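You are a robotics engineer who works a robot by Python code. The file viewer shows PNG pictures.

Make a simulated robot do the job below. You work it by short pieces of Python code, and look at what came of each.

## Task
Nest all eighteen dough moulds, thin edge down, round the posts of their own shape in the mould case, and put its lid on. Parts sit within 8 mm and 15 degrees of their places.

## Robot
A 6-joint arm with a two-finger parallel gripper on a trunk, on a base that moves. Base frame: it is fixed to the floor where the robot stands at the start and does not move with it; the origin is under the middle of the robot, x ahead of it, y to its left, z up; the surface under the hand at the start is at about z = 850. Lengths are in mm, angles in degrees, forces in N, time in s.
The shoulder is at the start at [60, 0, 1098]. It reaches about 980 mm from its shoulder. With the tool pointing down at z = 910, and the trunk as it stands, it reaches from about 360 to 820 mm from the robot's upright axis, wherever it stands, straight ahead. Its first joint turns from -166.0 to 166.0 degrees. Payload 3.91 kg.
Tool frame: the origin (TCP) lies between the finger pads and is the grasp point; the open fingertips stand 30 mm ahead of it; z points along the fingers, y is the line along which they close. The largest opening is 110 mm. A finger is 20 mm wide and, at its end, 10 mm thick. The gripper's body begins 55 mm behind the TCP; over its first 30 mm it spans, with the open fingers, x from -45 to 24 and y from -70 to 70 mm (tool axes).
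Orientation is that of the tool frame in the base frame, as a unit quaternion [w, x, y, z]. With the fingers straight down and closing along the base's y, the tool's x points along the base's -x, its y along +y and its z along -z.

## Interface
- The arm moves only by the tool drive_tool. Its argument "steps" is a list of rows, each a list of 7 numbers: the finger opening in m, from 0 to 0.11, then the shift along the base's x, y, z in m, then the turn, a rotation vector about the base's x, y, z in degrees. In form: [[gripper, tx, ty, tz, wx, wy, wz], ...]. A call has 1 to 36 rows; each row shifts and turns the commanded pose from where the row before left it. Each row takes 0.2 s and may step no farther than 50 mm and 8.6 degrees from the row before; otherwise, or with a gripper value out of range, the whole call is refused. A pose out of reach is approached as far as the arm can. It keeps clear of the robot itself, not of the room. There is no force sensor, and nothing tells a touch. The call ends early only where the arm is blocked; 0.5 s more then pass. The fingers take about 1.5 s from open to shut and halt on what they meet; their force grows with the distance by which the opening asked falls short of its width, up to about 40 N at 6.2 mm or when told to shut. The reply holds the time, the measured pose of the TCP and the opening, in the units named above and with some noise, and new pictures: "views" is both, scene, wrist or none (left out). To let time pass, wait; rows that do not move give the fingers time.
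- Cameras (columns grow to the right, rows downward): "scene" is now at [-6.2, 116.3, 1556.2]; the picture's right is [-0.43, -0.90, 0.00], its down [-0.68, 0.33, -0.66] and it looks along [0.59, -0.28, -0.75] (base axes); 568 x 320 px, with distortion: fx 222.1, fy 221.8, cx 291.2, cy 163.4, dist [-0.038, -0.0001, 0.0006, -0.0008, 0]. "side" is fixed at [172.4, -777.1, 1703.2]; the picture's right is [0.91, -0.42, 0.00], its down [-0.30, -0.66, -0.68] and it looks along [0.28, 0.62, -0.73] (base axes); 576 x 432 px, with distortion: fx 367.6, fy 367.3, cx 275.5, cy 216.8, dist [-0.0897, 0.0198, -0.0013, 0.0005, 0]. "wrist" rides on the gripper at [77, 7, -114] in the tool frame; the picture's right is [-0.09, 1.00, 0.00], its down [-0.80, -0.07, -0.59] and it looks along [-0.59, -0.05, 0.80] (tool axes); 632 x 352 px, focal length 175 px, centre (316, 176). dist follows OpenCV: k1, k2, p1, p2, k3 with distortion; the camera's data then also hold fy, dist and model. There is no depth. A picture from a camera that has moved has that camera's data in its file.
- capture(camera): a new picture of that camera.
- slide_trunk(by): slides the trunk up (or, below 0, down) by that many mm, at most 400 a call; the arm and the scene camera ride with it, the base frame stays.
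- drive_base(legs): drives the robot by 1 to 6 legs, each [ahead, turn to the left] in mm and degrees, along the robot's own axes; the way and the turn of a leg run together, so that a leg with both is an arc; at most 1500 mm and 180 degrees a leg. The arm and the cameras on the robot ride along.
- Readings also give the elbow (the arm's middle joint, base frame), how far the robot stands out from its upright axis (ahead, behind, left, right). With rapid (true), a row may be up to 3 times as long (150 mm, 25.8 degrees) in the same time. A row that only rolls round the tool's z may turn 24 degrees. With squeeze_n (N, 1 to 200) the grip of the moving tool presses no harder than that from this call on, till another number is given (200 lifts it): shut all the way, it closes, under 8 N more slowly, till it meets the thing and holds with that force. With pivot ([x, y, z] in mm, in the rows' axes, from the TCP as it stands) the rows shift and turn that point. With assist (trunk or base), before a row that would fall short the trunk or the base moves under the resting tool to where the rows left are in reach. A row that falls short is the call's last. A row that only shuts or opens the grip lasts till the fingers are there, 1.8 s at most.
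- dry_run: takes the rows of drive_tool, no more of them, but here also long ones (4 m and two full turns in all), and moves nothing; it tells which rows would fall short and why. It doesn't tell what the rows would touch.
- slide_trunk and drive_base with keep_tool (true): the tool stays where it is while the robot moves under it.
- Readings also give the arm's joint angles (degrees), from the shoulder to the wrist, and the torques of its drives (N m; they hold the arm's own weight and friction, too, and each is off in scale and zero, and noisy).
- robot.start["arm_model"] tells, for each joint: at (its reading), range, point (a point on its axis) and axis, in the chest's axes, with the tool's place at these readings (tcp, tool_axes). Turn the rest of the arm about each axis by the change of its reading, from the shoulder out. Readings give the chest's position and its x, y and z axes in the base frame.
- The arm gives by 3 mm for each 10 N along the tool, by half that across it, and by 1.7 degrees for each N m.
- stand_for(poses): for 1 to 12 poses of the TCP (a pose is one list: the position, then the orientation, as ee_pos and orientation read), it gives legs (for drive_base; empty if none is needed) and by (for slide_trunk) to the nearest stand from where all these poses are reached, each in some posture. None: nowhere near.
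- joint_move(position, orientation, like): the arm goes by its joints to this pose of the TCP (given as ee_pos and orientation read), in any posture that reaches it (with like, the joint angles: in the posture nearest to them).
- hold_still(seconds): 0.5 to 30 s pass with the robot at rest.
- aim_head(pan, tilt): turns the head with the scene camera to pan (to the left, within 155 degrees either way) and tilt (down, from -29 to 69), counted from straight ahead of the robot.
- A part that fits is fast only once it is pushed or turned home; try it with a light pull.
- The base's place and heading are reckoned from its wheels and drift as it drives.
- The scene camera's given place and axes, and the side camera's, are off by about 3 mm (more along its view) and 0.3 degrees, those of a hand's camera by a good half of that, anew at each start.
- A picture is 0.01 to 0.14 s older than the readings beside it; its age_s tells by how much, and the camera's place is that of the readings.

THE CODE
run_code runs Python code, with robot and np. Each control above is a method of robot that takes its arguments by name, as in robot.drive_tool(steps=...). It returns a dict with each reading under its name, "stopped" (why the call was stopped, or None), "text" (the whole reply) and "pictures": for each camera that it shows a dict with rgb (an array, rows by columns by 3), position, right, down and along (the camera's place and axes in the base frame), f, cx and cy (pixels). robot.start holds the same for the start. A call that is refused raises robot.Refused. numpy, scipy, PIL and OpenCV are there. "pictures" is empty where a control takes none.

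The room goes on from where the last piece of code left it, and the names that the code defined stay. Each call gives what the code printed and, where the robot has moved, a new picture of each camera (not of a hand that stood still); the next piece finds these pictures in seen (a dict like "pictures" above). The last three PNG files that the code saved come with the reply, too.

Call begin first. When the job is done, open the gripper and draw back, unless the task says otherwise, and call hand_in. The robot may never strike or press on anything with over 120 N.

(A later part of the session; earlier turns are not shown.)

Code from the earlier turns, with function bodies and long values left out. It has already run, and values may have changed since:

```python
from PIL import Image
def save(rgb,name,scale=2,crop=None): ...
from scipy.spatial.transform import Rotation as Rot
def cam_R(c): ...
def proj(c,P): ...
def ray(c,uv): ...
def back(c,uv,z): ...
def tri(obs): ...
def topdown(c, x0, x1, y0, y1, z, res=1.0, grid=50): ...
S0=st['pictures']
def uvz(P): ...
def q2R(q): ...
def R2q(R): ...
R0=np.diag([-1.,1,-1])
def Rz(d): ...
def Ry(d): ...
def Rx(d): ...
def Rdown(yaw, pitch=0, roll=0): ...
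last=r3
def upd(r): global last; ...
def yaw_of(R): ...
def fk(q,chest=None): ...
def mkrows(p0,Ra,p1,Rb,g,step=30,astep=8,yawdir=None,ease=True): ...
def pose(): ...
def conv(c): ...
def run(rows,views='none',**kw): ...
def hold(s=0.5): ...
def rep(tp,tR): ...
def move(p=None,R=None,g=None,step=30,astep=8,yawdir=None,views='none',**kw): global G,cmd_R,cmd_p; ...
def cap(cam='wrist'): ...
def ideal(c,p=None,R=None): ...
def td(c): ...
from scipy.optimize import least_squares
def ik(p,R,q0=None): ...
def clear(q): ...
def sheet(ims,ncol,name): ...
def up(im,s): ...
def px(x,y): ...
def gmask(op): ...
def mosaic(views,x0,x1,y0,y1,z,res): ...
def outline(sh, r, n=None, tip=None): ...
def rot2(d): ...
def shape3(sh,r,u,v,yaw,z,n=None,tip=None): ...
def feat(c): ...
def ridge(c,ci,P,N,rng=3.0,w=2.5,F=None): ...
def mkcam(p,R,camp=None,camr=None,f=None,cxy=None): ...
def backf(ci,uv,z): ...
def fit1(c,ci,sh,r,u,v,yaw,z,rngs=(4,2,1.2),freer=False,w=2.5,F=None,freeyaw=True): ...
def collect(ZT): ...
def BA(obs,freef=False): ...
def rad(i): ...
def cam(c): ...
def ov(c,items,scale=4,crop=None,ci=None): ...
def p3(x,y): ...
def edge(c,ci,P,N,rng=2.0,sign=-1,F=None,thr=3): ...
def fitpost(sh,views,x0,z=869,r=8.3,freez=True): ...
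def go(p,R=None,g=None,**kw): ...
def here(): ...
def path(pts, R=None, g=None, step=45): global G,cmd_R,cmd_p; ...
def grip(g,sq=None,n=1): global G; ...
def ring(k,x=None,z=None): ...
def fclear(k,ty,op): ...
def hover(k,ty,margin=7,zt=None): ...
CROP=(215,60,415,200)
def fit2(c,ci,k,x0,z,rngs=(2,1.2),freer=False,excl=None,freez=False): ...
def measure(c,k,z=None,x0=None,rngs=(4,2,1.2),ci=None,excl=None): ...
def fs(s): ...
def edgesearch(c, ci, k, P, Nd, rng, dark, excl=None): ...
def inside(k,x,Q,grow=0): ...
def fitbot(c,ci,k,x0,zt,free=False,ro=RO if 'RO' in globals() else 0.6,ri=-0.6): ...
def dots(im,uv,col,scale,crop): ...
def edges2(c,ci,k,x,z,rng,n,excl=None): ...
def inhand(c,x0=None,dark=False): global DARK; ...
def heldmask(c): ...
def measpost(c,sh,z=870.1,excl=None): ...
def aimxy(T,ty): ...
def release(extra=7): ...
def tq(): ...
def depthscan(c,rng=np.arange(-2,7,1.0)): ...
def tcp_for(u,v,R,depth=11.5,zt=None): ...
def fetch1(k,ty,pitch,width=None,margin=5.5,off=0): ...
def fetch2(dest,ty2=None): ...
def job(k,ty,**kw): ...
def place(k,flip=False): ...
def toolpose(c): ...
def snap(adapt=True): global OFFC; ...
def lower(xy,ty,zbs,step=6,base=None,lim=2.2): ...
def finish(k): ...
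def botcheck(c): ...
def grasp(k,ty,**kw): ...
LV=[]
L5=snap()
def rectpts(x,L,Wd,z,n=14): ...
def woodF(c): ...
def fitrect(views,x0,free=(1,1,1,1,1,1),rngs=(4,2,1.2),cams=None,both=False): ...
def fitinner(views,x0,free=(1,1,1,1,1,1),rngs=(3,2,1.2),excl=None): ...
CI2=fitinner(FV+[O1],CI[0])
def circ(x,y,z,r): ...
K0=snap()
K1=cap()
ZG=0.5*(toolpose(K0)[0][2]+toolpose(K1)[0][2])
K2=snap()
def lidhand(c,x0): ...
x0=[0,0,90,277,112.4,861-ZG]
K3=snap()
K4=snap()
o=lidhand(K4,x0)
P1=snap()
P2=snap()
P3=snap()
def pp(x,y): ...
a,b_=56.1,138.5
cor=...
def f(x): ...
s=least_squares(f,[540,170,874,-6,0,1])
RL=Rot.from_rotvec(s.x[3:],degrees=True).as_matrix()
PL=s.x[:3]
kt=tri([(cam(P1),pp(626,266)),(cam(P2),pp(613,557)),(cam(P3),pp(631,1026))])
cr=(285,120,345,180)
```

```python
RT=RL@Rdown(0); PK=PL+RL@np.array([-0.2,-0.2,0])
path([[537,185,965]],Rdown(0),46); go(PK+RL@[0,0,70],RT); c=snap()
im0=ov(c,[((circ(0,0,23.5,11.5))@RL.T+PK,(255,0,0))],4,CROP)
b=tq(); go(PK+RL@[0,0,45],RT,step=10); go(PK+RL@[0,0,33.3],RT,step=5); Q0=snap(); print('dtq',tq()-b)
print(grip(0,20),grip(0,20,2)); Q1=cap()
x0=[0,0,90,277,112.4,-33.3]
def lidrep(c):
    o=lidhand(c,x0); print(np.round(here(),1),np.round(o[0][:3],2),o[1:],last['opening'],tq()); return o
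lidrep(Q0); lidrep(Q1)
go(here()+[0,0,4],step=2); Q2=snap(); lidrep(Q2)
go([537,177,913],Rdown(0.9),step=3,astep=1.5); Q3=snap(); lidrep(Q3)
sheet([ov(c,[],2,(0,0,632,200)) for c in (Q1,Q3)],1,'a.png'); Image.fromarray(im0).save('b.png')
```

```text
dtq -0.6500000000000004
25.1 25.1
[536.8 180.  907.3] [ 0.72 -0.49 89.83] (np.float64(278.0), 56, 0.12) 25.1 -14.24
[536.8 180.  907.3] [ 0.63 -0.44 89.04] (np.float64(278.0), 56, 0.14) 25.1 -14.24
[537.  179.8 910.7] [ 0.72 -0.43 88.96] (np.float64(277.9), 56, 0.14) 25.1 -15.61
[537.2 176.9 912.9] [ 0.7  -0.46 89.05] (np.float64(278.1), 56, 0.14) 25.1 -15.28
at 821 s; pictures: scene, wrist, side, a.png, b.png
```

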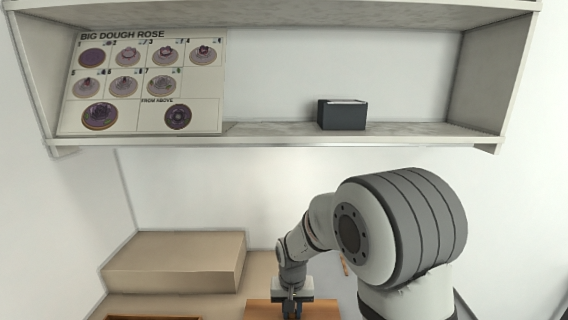

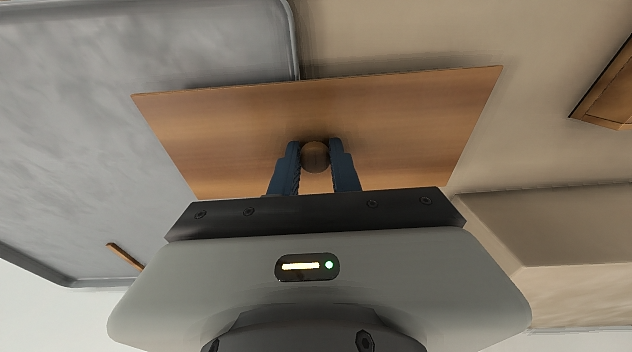

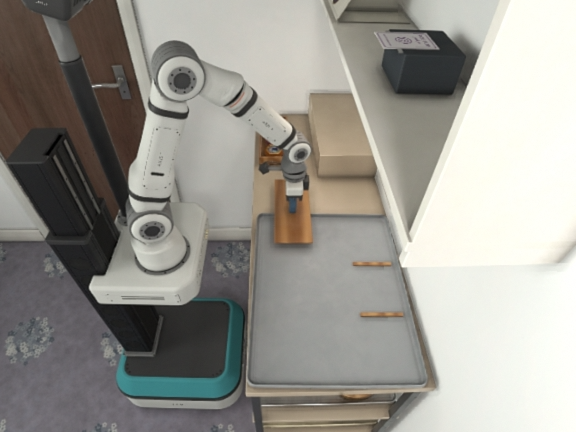

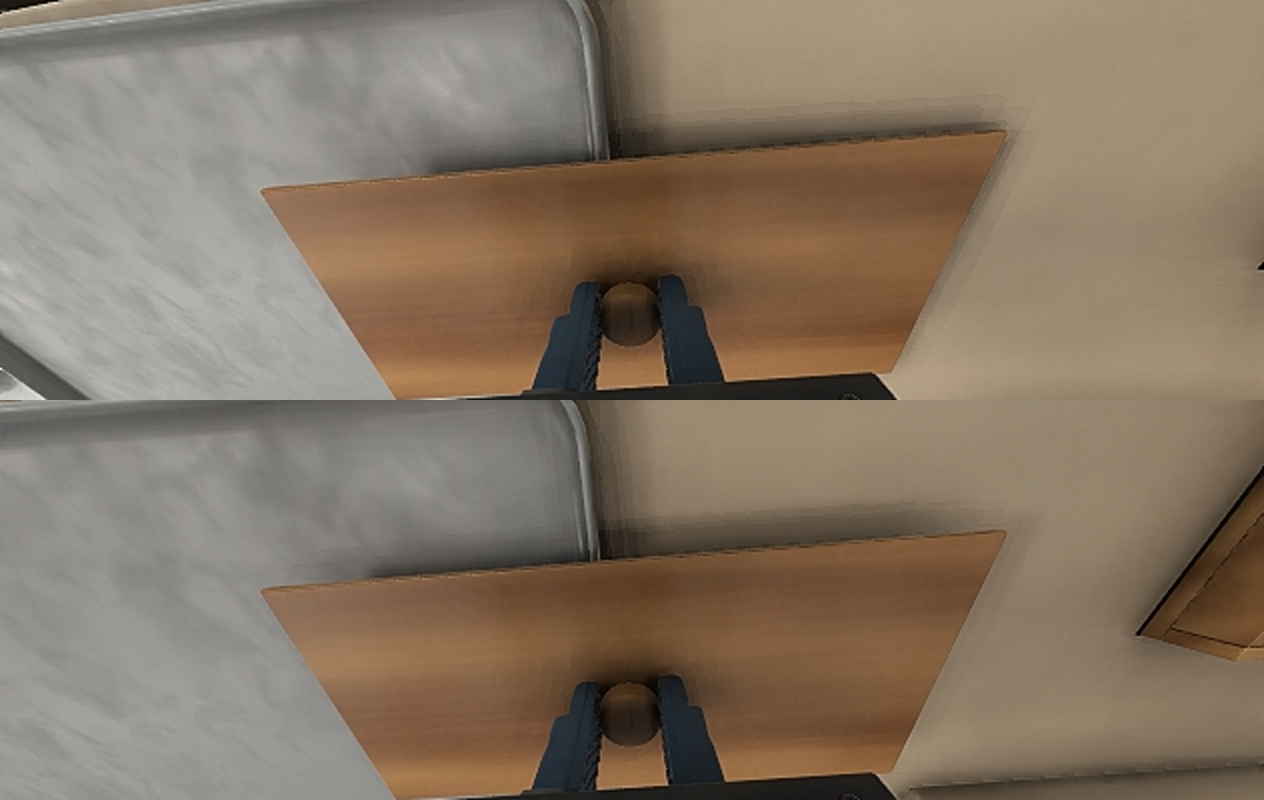

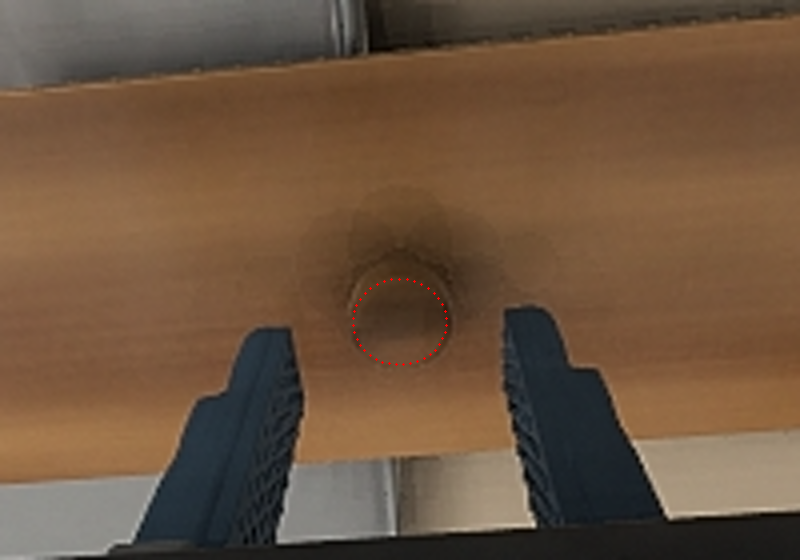

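```python
cr=(255,45,375,75)
def same(c):
    # shift of the lid's near corners against the reference picture
    out=[]
    for (x0_,y0_,x1_,y1_) in ((283,120,347,182),):
        a=c['rgb'][y0_:y1_,x0_:x1_].astype(np.float32).mean(2); b=Q3['rgb'][y0_:y1_,x0_:x1_].astype(np.float32).mean(2)
        out.append(round(float(np.abs(a/a.mean()-b/b.mean()).mean()),3))
    return out
QS=[]
for p in [(507,225,913),(477,270,913),(477,270,931),(476.8,370,931),(476.8,470,931),(476.8,569.3,931)]:
    path([p],Rdown(1.95),step=14); c=snap(); QS.append(c); o=lidrep(c)
    if last['opening']<23: break
sheet([ov(c,[],1.5,(0,0,632,200)) for c in QS],2,'a.png')
x=CI2[0]; its=[(rectpts(x,x[3]+12,x[4]+12,x[5])[0],(0,255,255)),(rectpts(x,x[3]+12,x[4]+12,850.5)[0],(255,0,0))]
Image.fromarray(ov(QS[-1],its,4,(110,30,520,200))).save('b.png')
```

```text
[506.5 224.9 913.1] [ 0.68 -0.47 89.05] (np.float64(278.0), 56, 0.15) 25.1 -14.89
[477.1 269.9 913. ] [ 0.72  0.32 89.01] (np.float64(278.7), 54, 0.07) 25.1 -15.11
[477.2 270.3 930.9] [ 0.68 -0.44 89.02] (np.float64(277.4), 47, 0.06) 25.1 -14.44
[477.  369.9 931. ] [-0.53 -0.77 89.77] (np.float64(277.1), 53, 0.36) 25.1 -18.24
[476.9 469.9 931.2] [-0.91  0.17 90.03] (np.float64(278.6), 53, 0.16) 25.1 -21.09
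[476.7 569.4 930.7] [ 2.02 -0.51 89.3 ] (np.float64(278.0), 53, 0.14) 25.1 -25.99
at 836 s; pictures: scene, wrist, side, a.png, b.png
```

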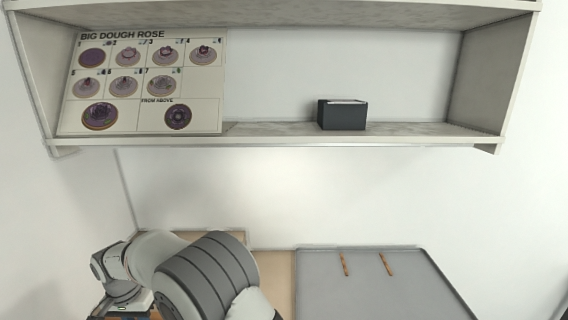

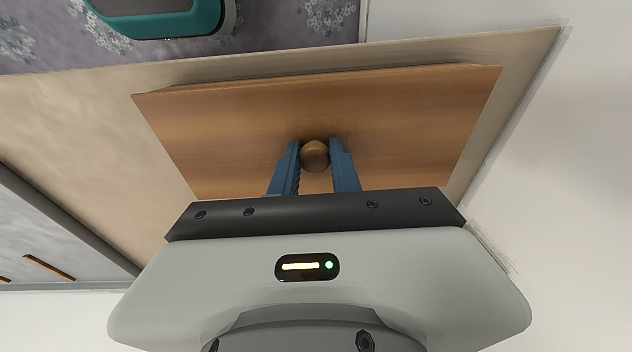

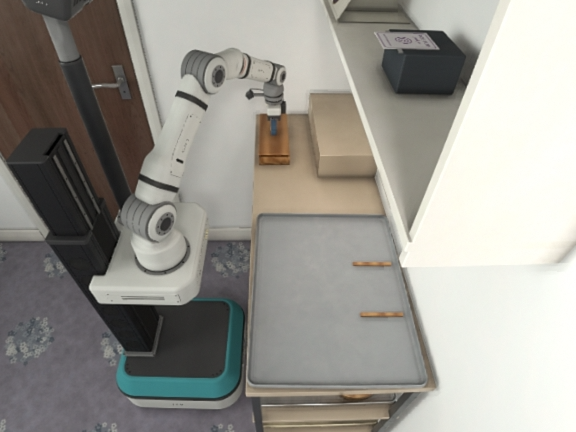

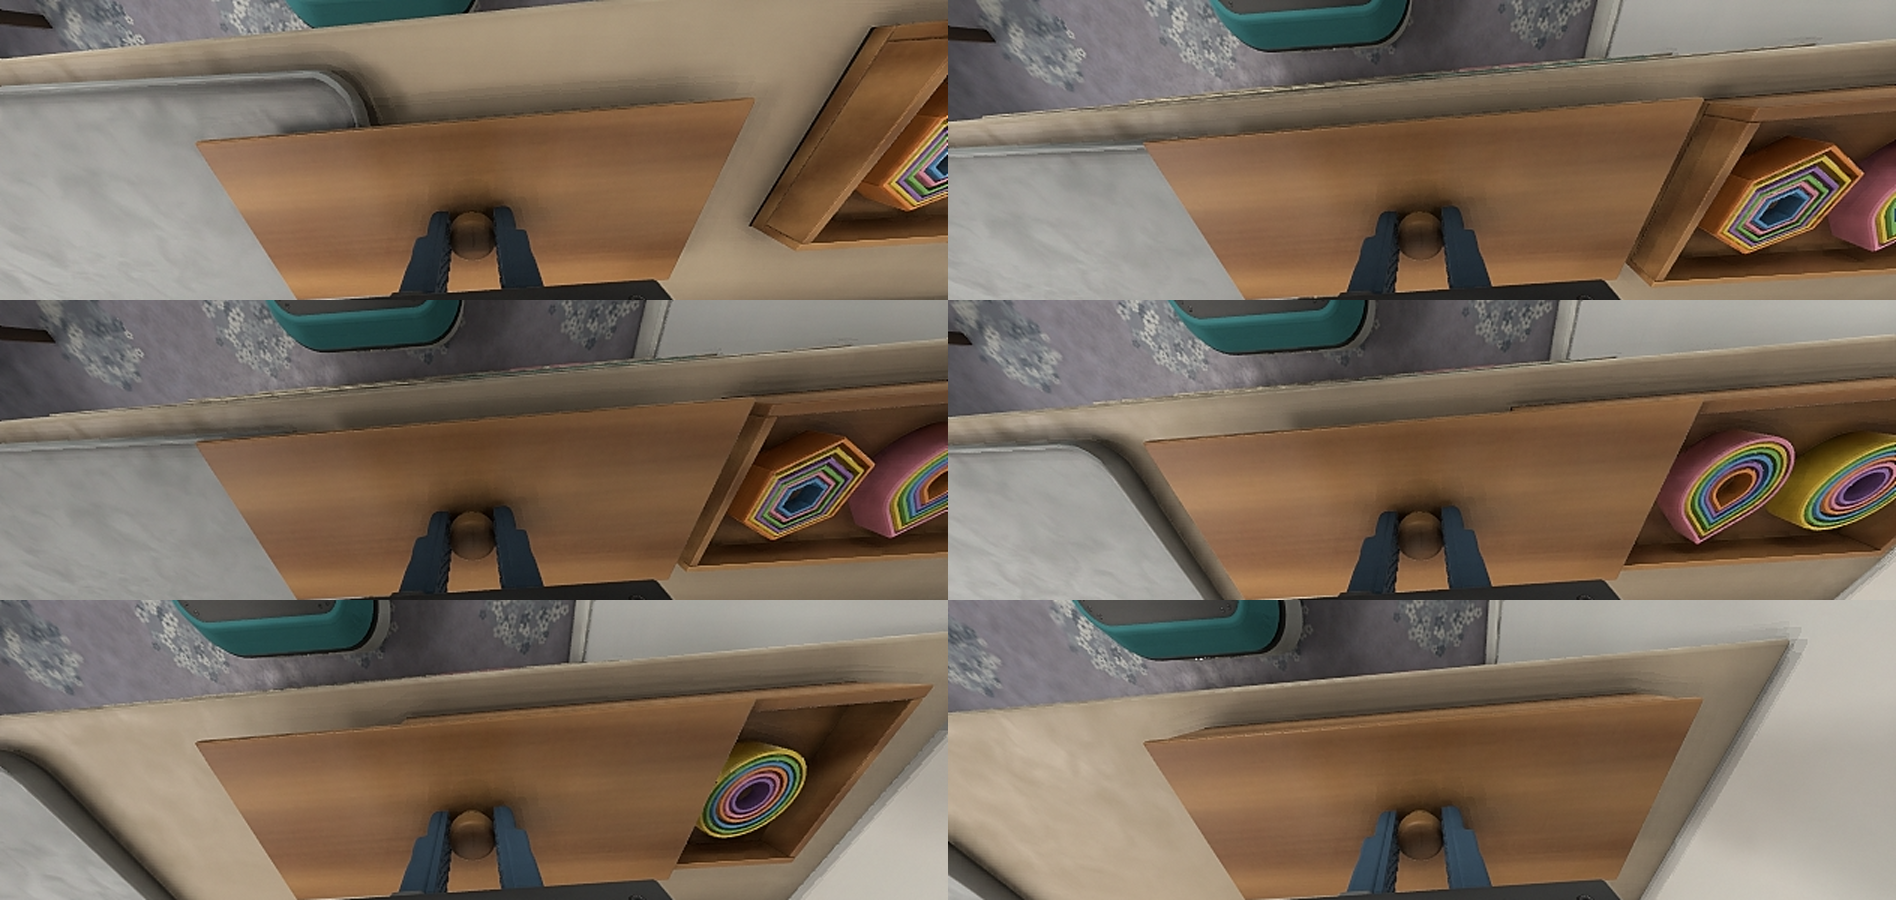

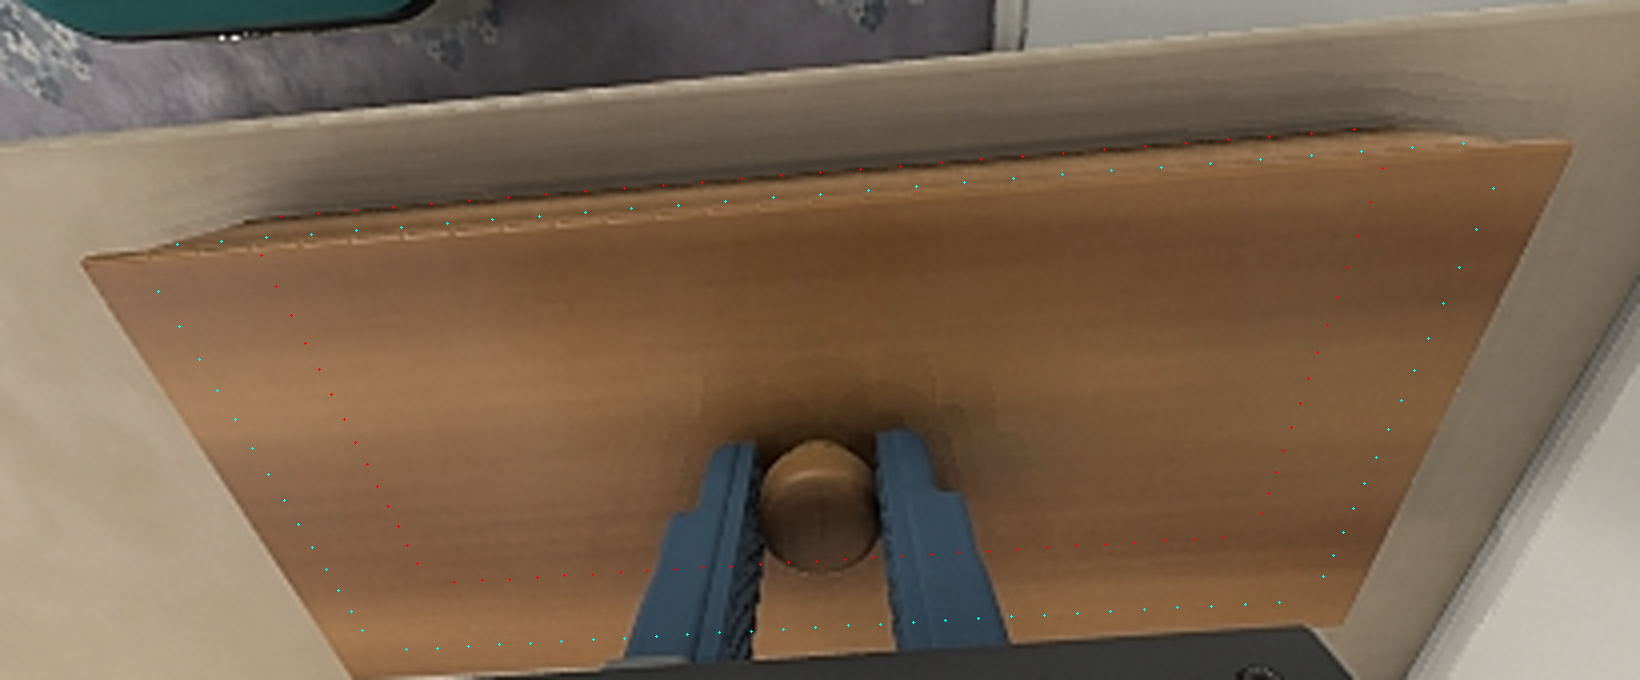

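```python
go([476.8,569.3,927.5],step=2); move(); b=np.mean([tq(),(move(),tq())[1]])
for z in (926,925,924,923,922,921,920,919):
    go([476.8,569.3,z],step=1); c=snap(False); print(z,np.round(c['lag'],1),'dtq',round(tq()-b,1),last['joint torques'],last['opening'])
    if tq()-b>3.5: break
Image.fromarray(ov(c,its,4,(110,30,520,200))).save('b.png')
```

```text
926 [0.3 0.8 0.7] dtq -0.0 [-0.1, -25.78, 0.49, -8.46, 0.0, 0.06, 0.08] 25.1
925 [ 0.2  1.2 -0.1] dtq -0.1 [0.23, -25.89, 0.28, -8.72, 0.01, 0.08, 0.07] 25.1
924 [-0.1  1.2 -0.4] dtq 0.1 [0.28, -25.69, 0.07, -8.54, -0.02, -0.01, 0.1] 25.1
923 [-0.4 -0.3  0.2] dtq 0.1 [0.29, -25.69, 0.25, -8.39, 0.0, 0.08, 0.13] 25.1
922 [-0.4 -0.2  0.6] dtq 1.1 [0.3, -24.69, 0.23, -8.55, -0.13, 0.24, 0.16] 25.1
921 [-0.6 -0.6  1.3] dtq 1.7 [0.11, -24.04, 0.29, -7.85, 0.04, -0.05, 0.06] 25.1
920 [-0.6 -0.6  2.3] dtq 3.3 [0.16, -22.43, 0.09, -7.49, 0.0, 0.02, 0.1] 25.1
919 [-0.6 -0.6  3.3] dtq 4.1 [0.29, -21.64, 0.17, -6.54, 0.0, -0.12, 0.13] 25.1
at 843 s; pictures: scene, wrist, side, b.png
```

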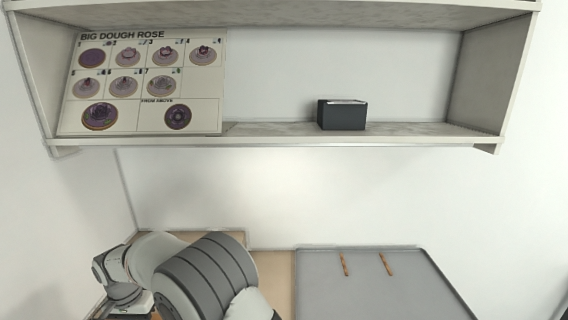

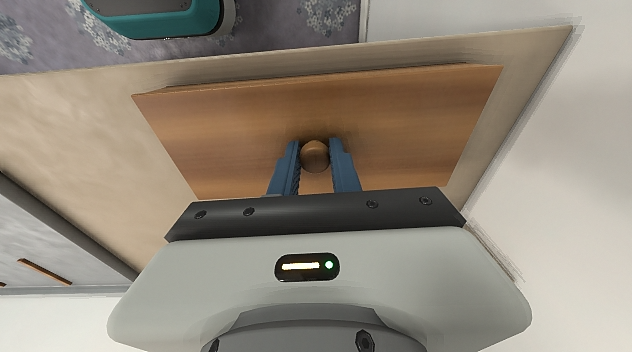

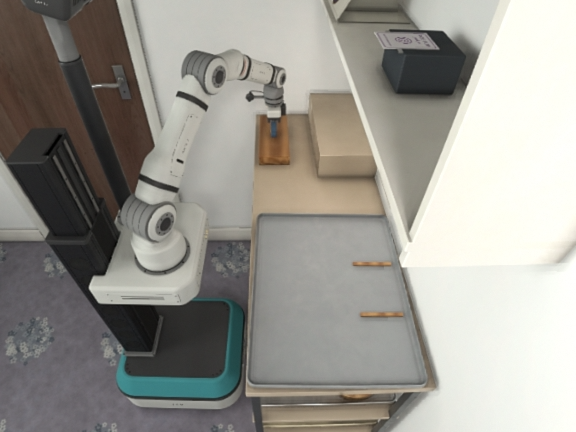

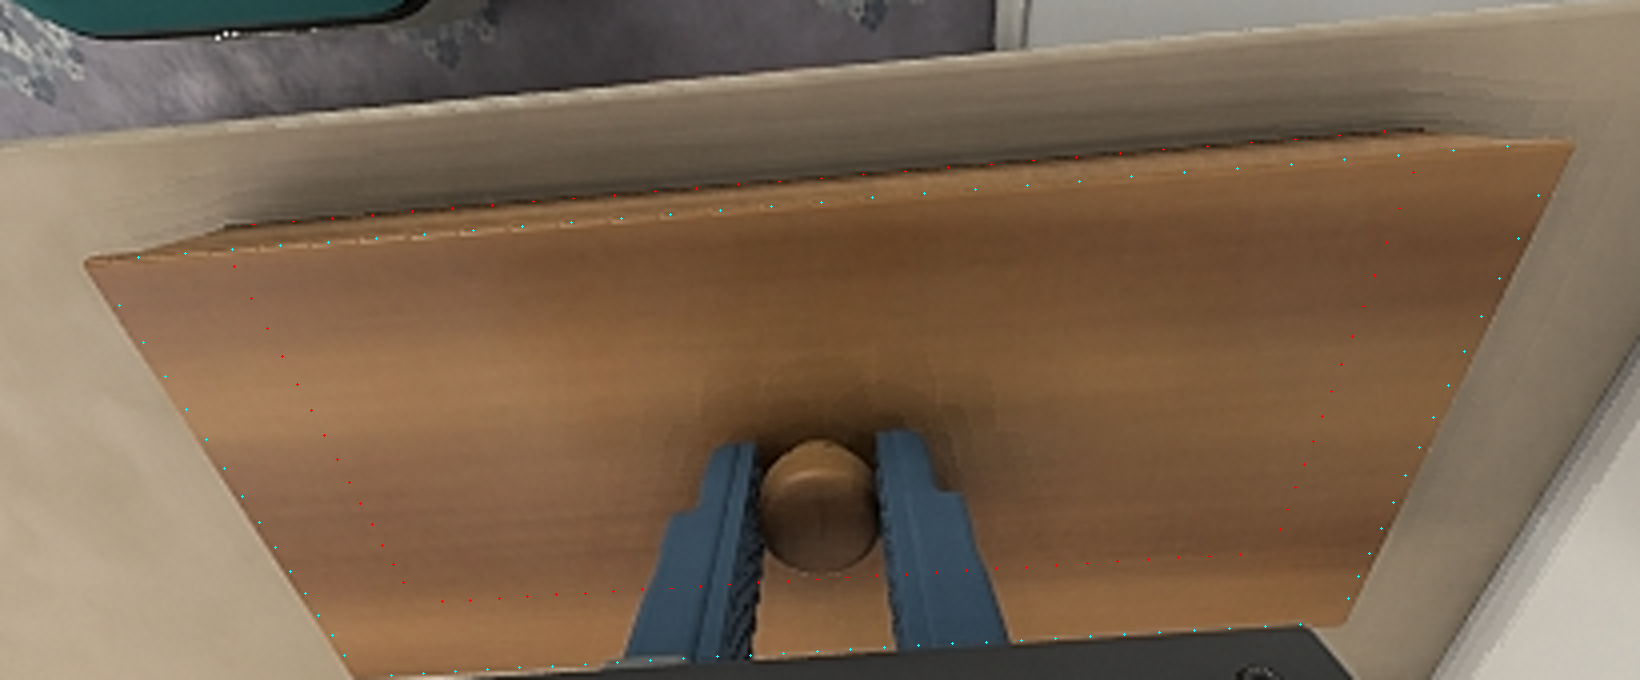

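```python
go([476.8,569.3,921.8],step=1); grip(42,None,3); go([476.8,569.3,965],step=12); grip(110); E0=snap()
path([[480,470,975]],Rdown(45,0)); path([[480,380,965]],Rdown(90,42)); go([478,385,925]); E1=snap()
go([478,360,965]); path([[470,440,985]],Rdown(30,15)); path([[430,560,965]],Rdown(0,20)); E2=snap()
Image.fromarray(ov(E1,[],6,(190,60,440,190))).save('a.png'); Image.fromarray(ov(E2,[],4,(110,60,520,200))).save('b.png')
LF=fitrect([E0,E1,E2],[477.4,568.9,91,277,112.4,889],free=(1,1,1,0,0,1)); print(np.round(LF[0],2),LF[1:])
```

```text
[476.46 568.74  90.94 277.   112.4  889.66] ([42, 20, 42], 0.21)
at 860 s; pictures: scene, wrist, side, a.png, b.png
```

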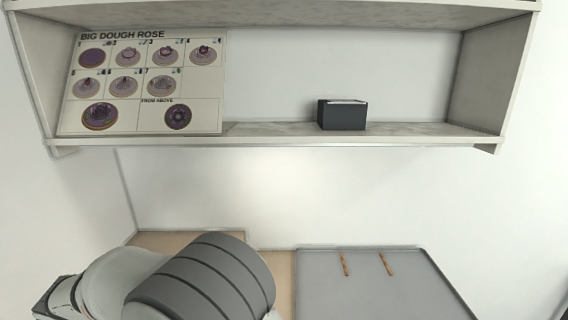

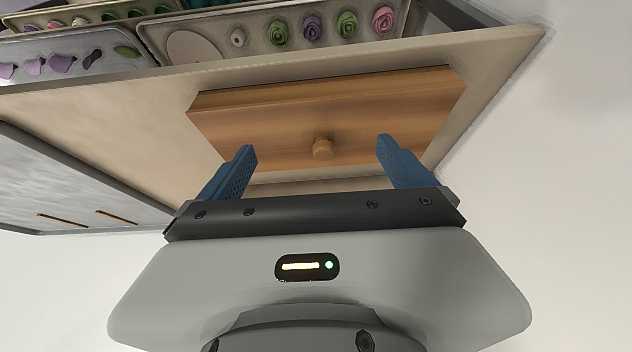

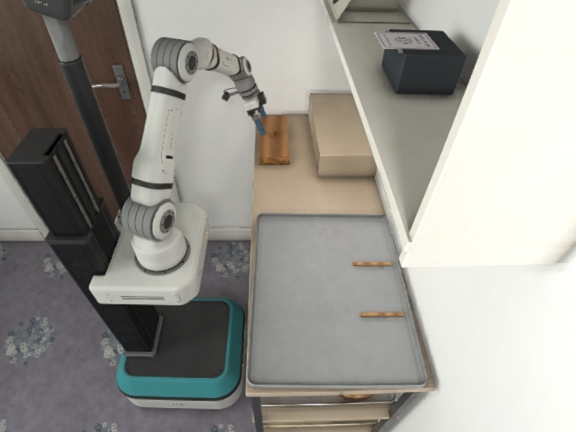

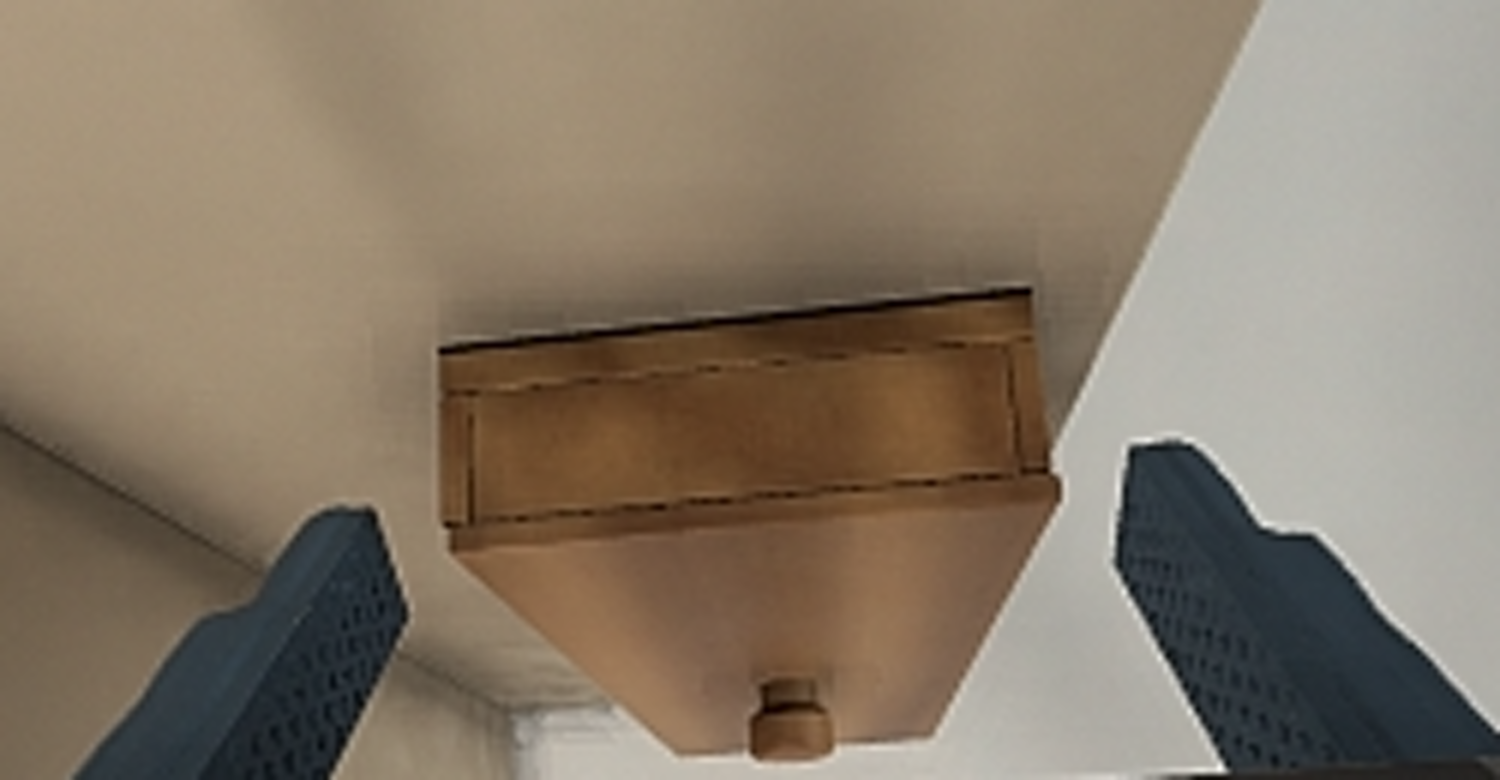

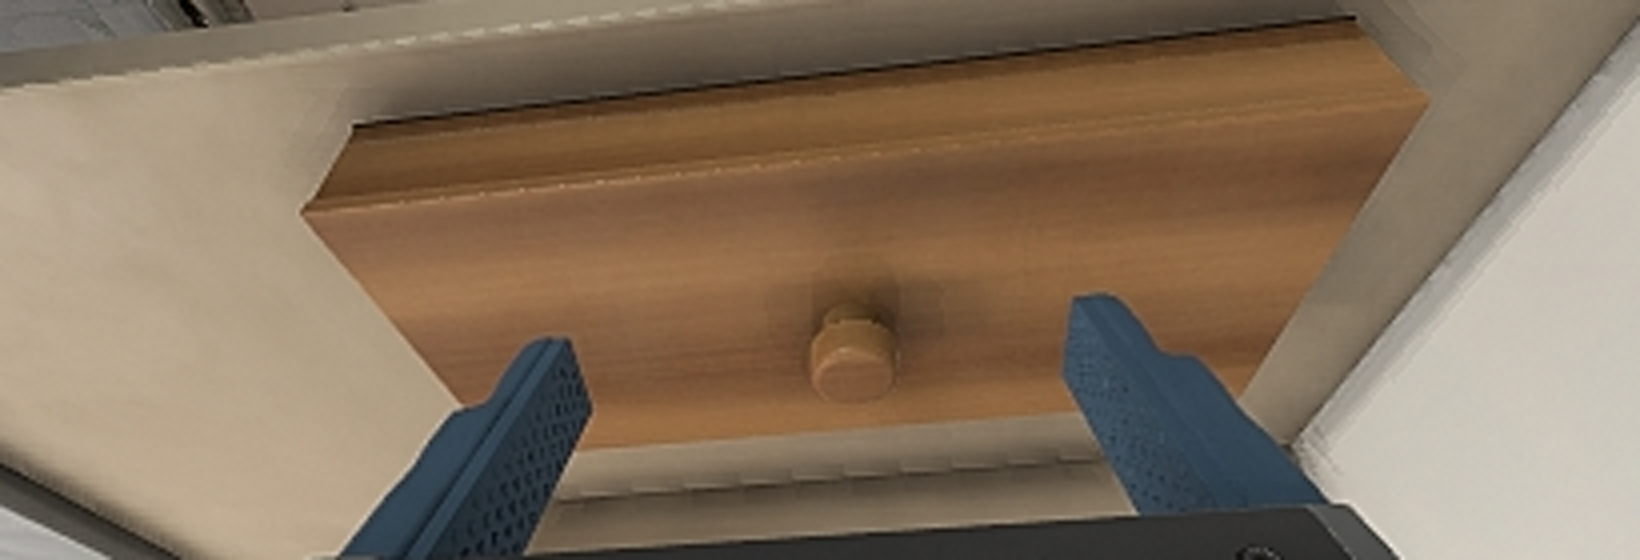

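```python
path([[440,520,1010]],Rdown(0,0)); path([[470,250,1060],[470,-50,1070],[400,-250,1080]],Rdown(0),110)
r=upd(robot.aim_head(pan=10,tilt=50)); hold(1.0); sc=cap('side'); print(last['opening'],np.round(pose()[0]))
sheet([up(S0['side']['rgb'][90:400,230:450],3),up(sc['rgb'][90:400,230:450],3)],2,'a.png')
```

```text
109.9 [ 400. -251. 1078.]
at 869 s; pictures: scene, wrist, side, a.png
```

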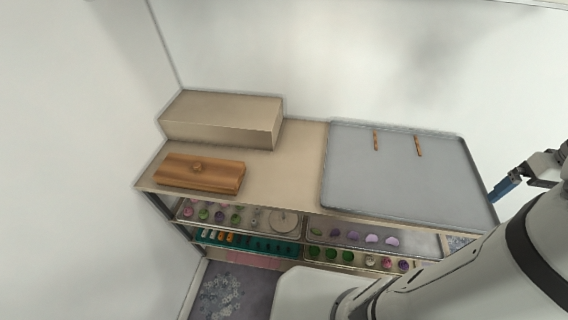

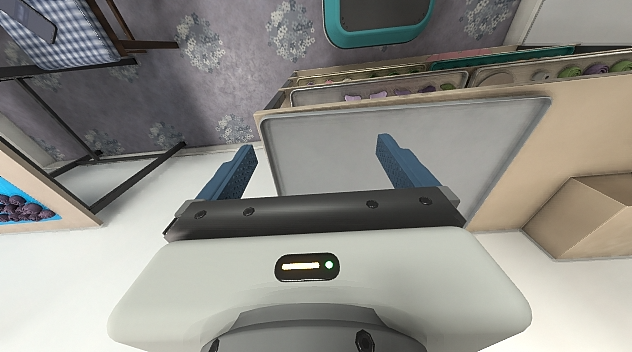

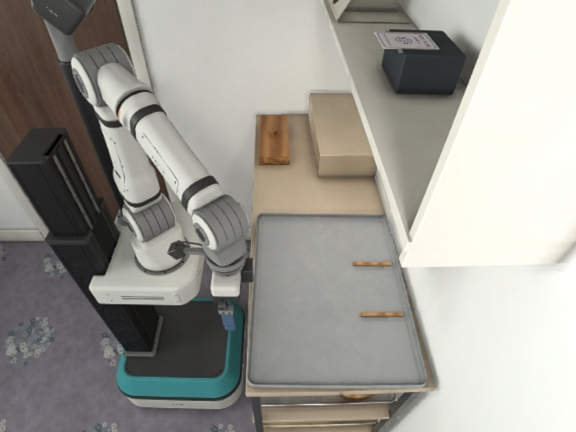

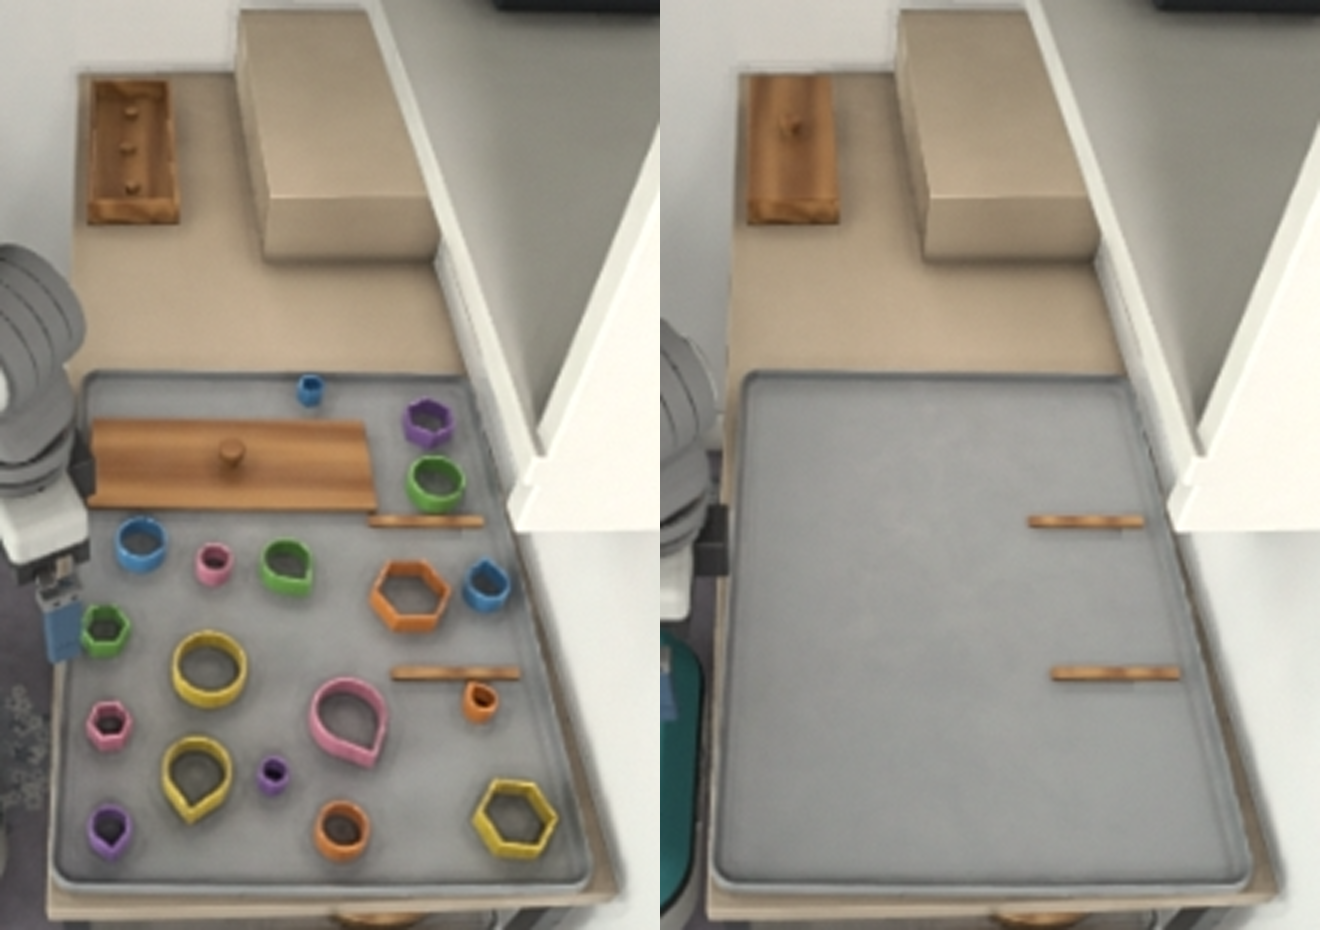

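Request:
hand_in()

```text
Handed in.
```

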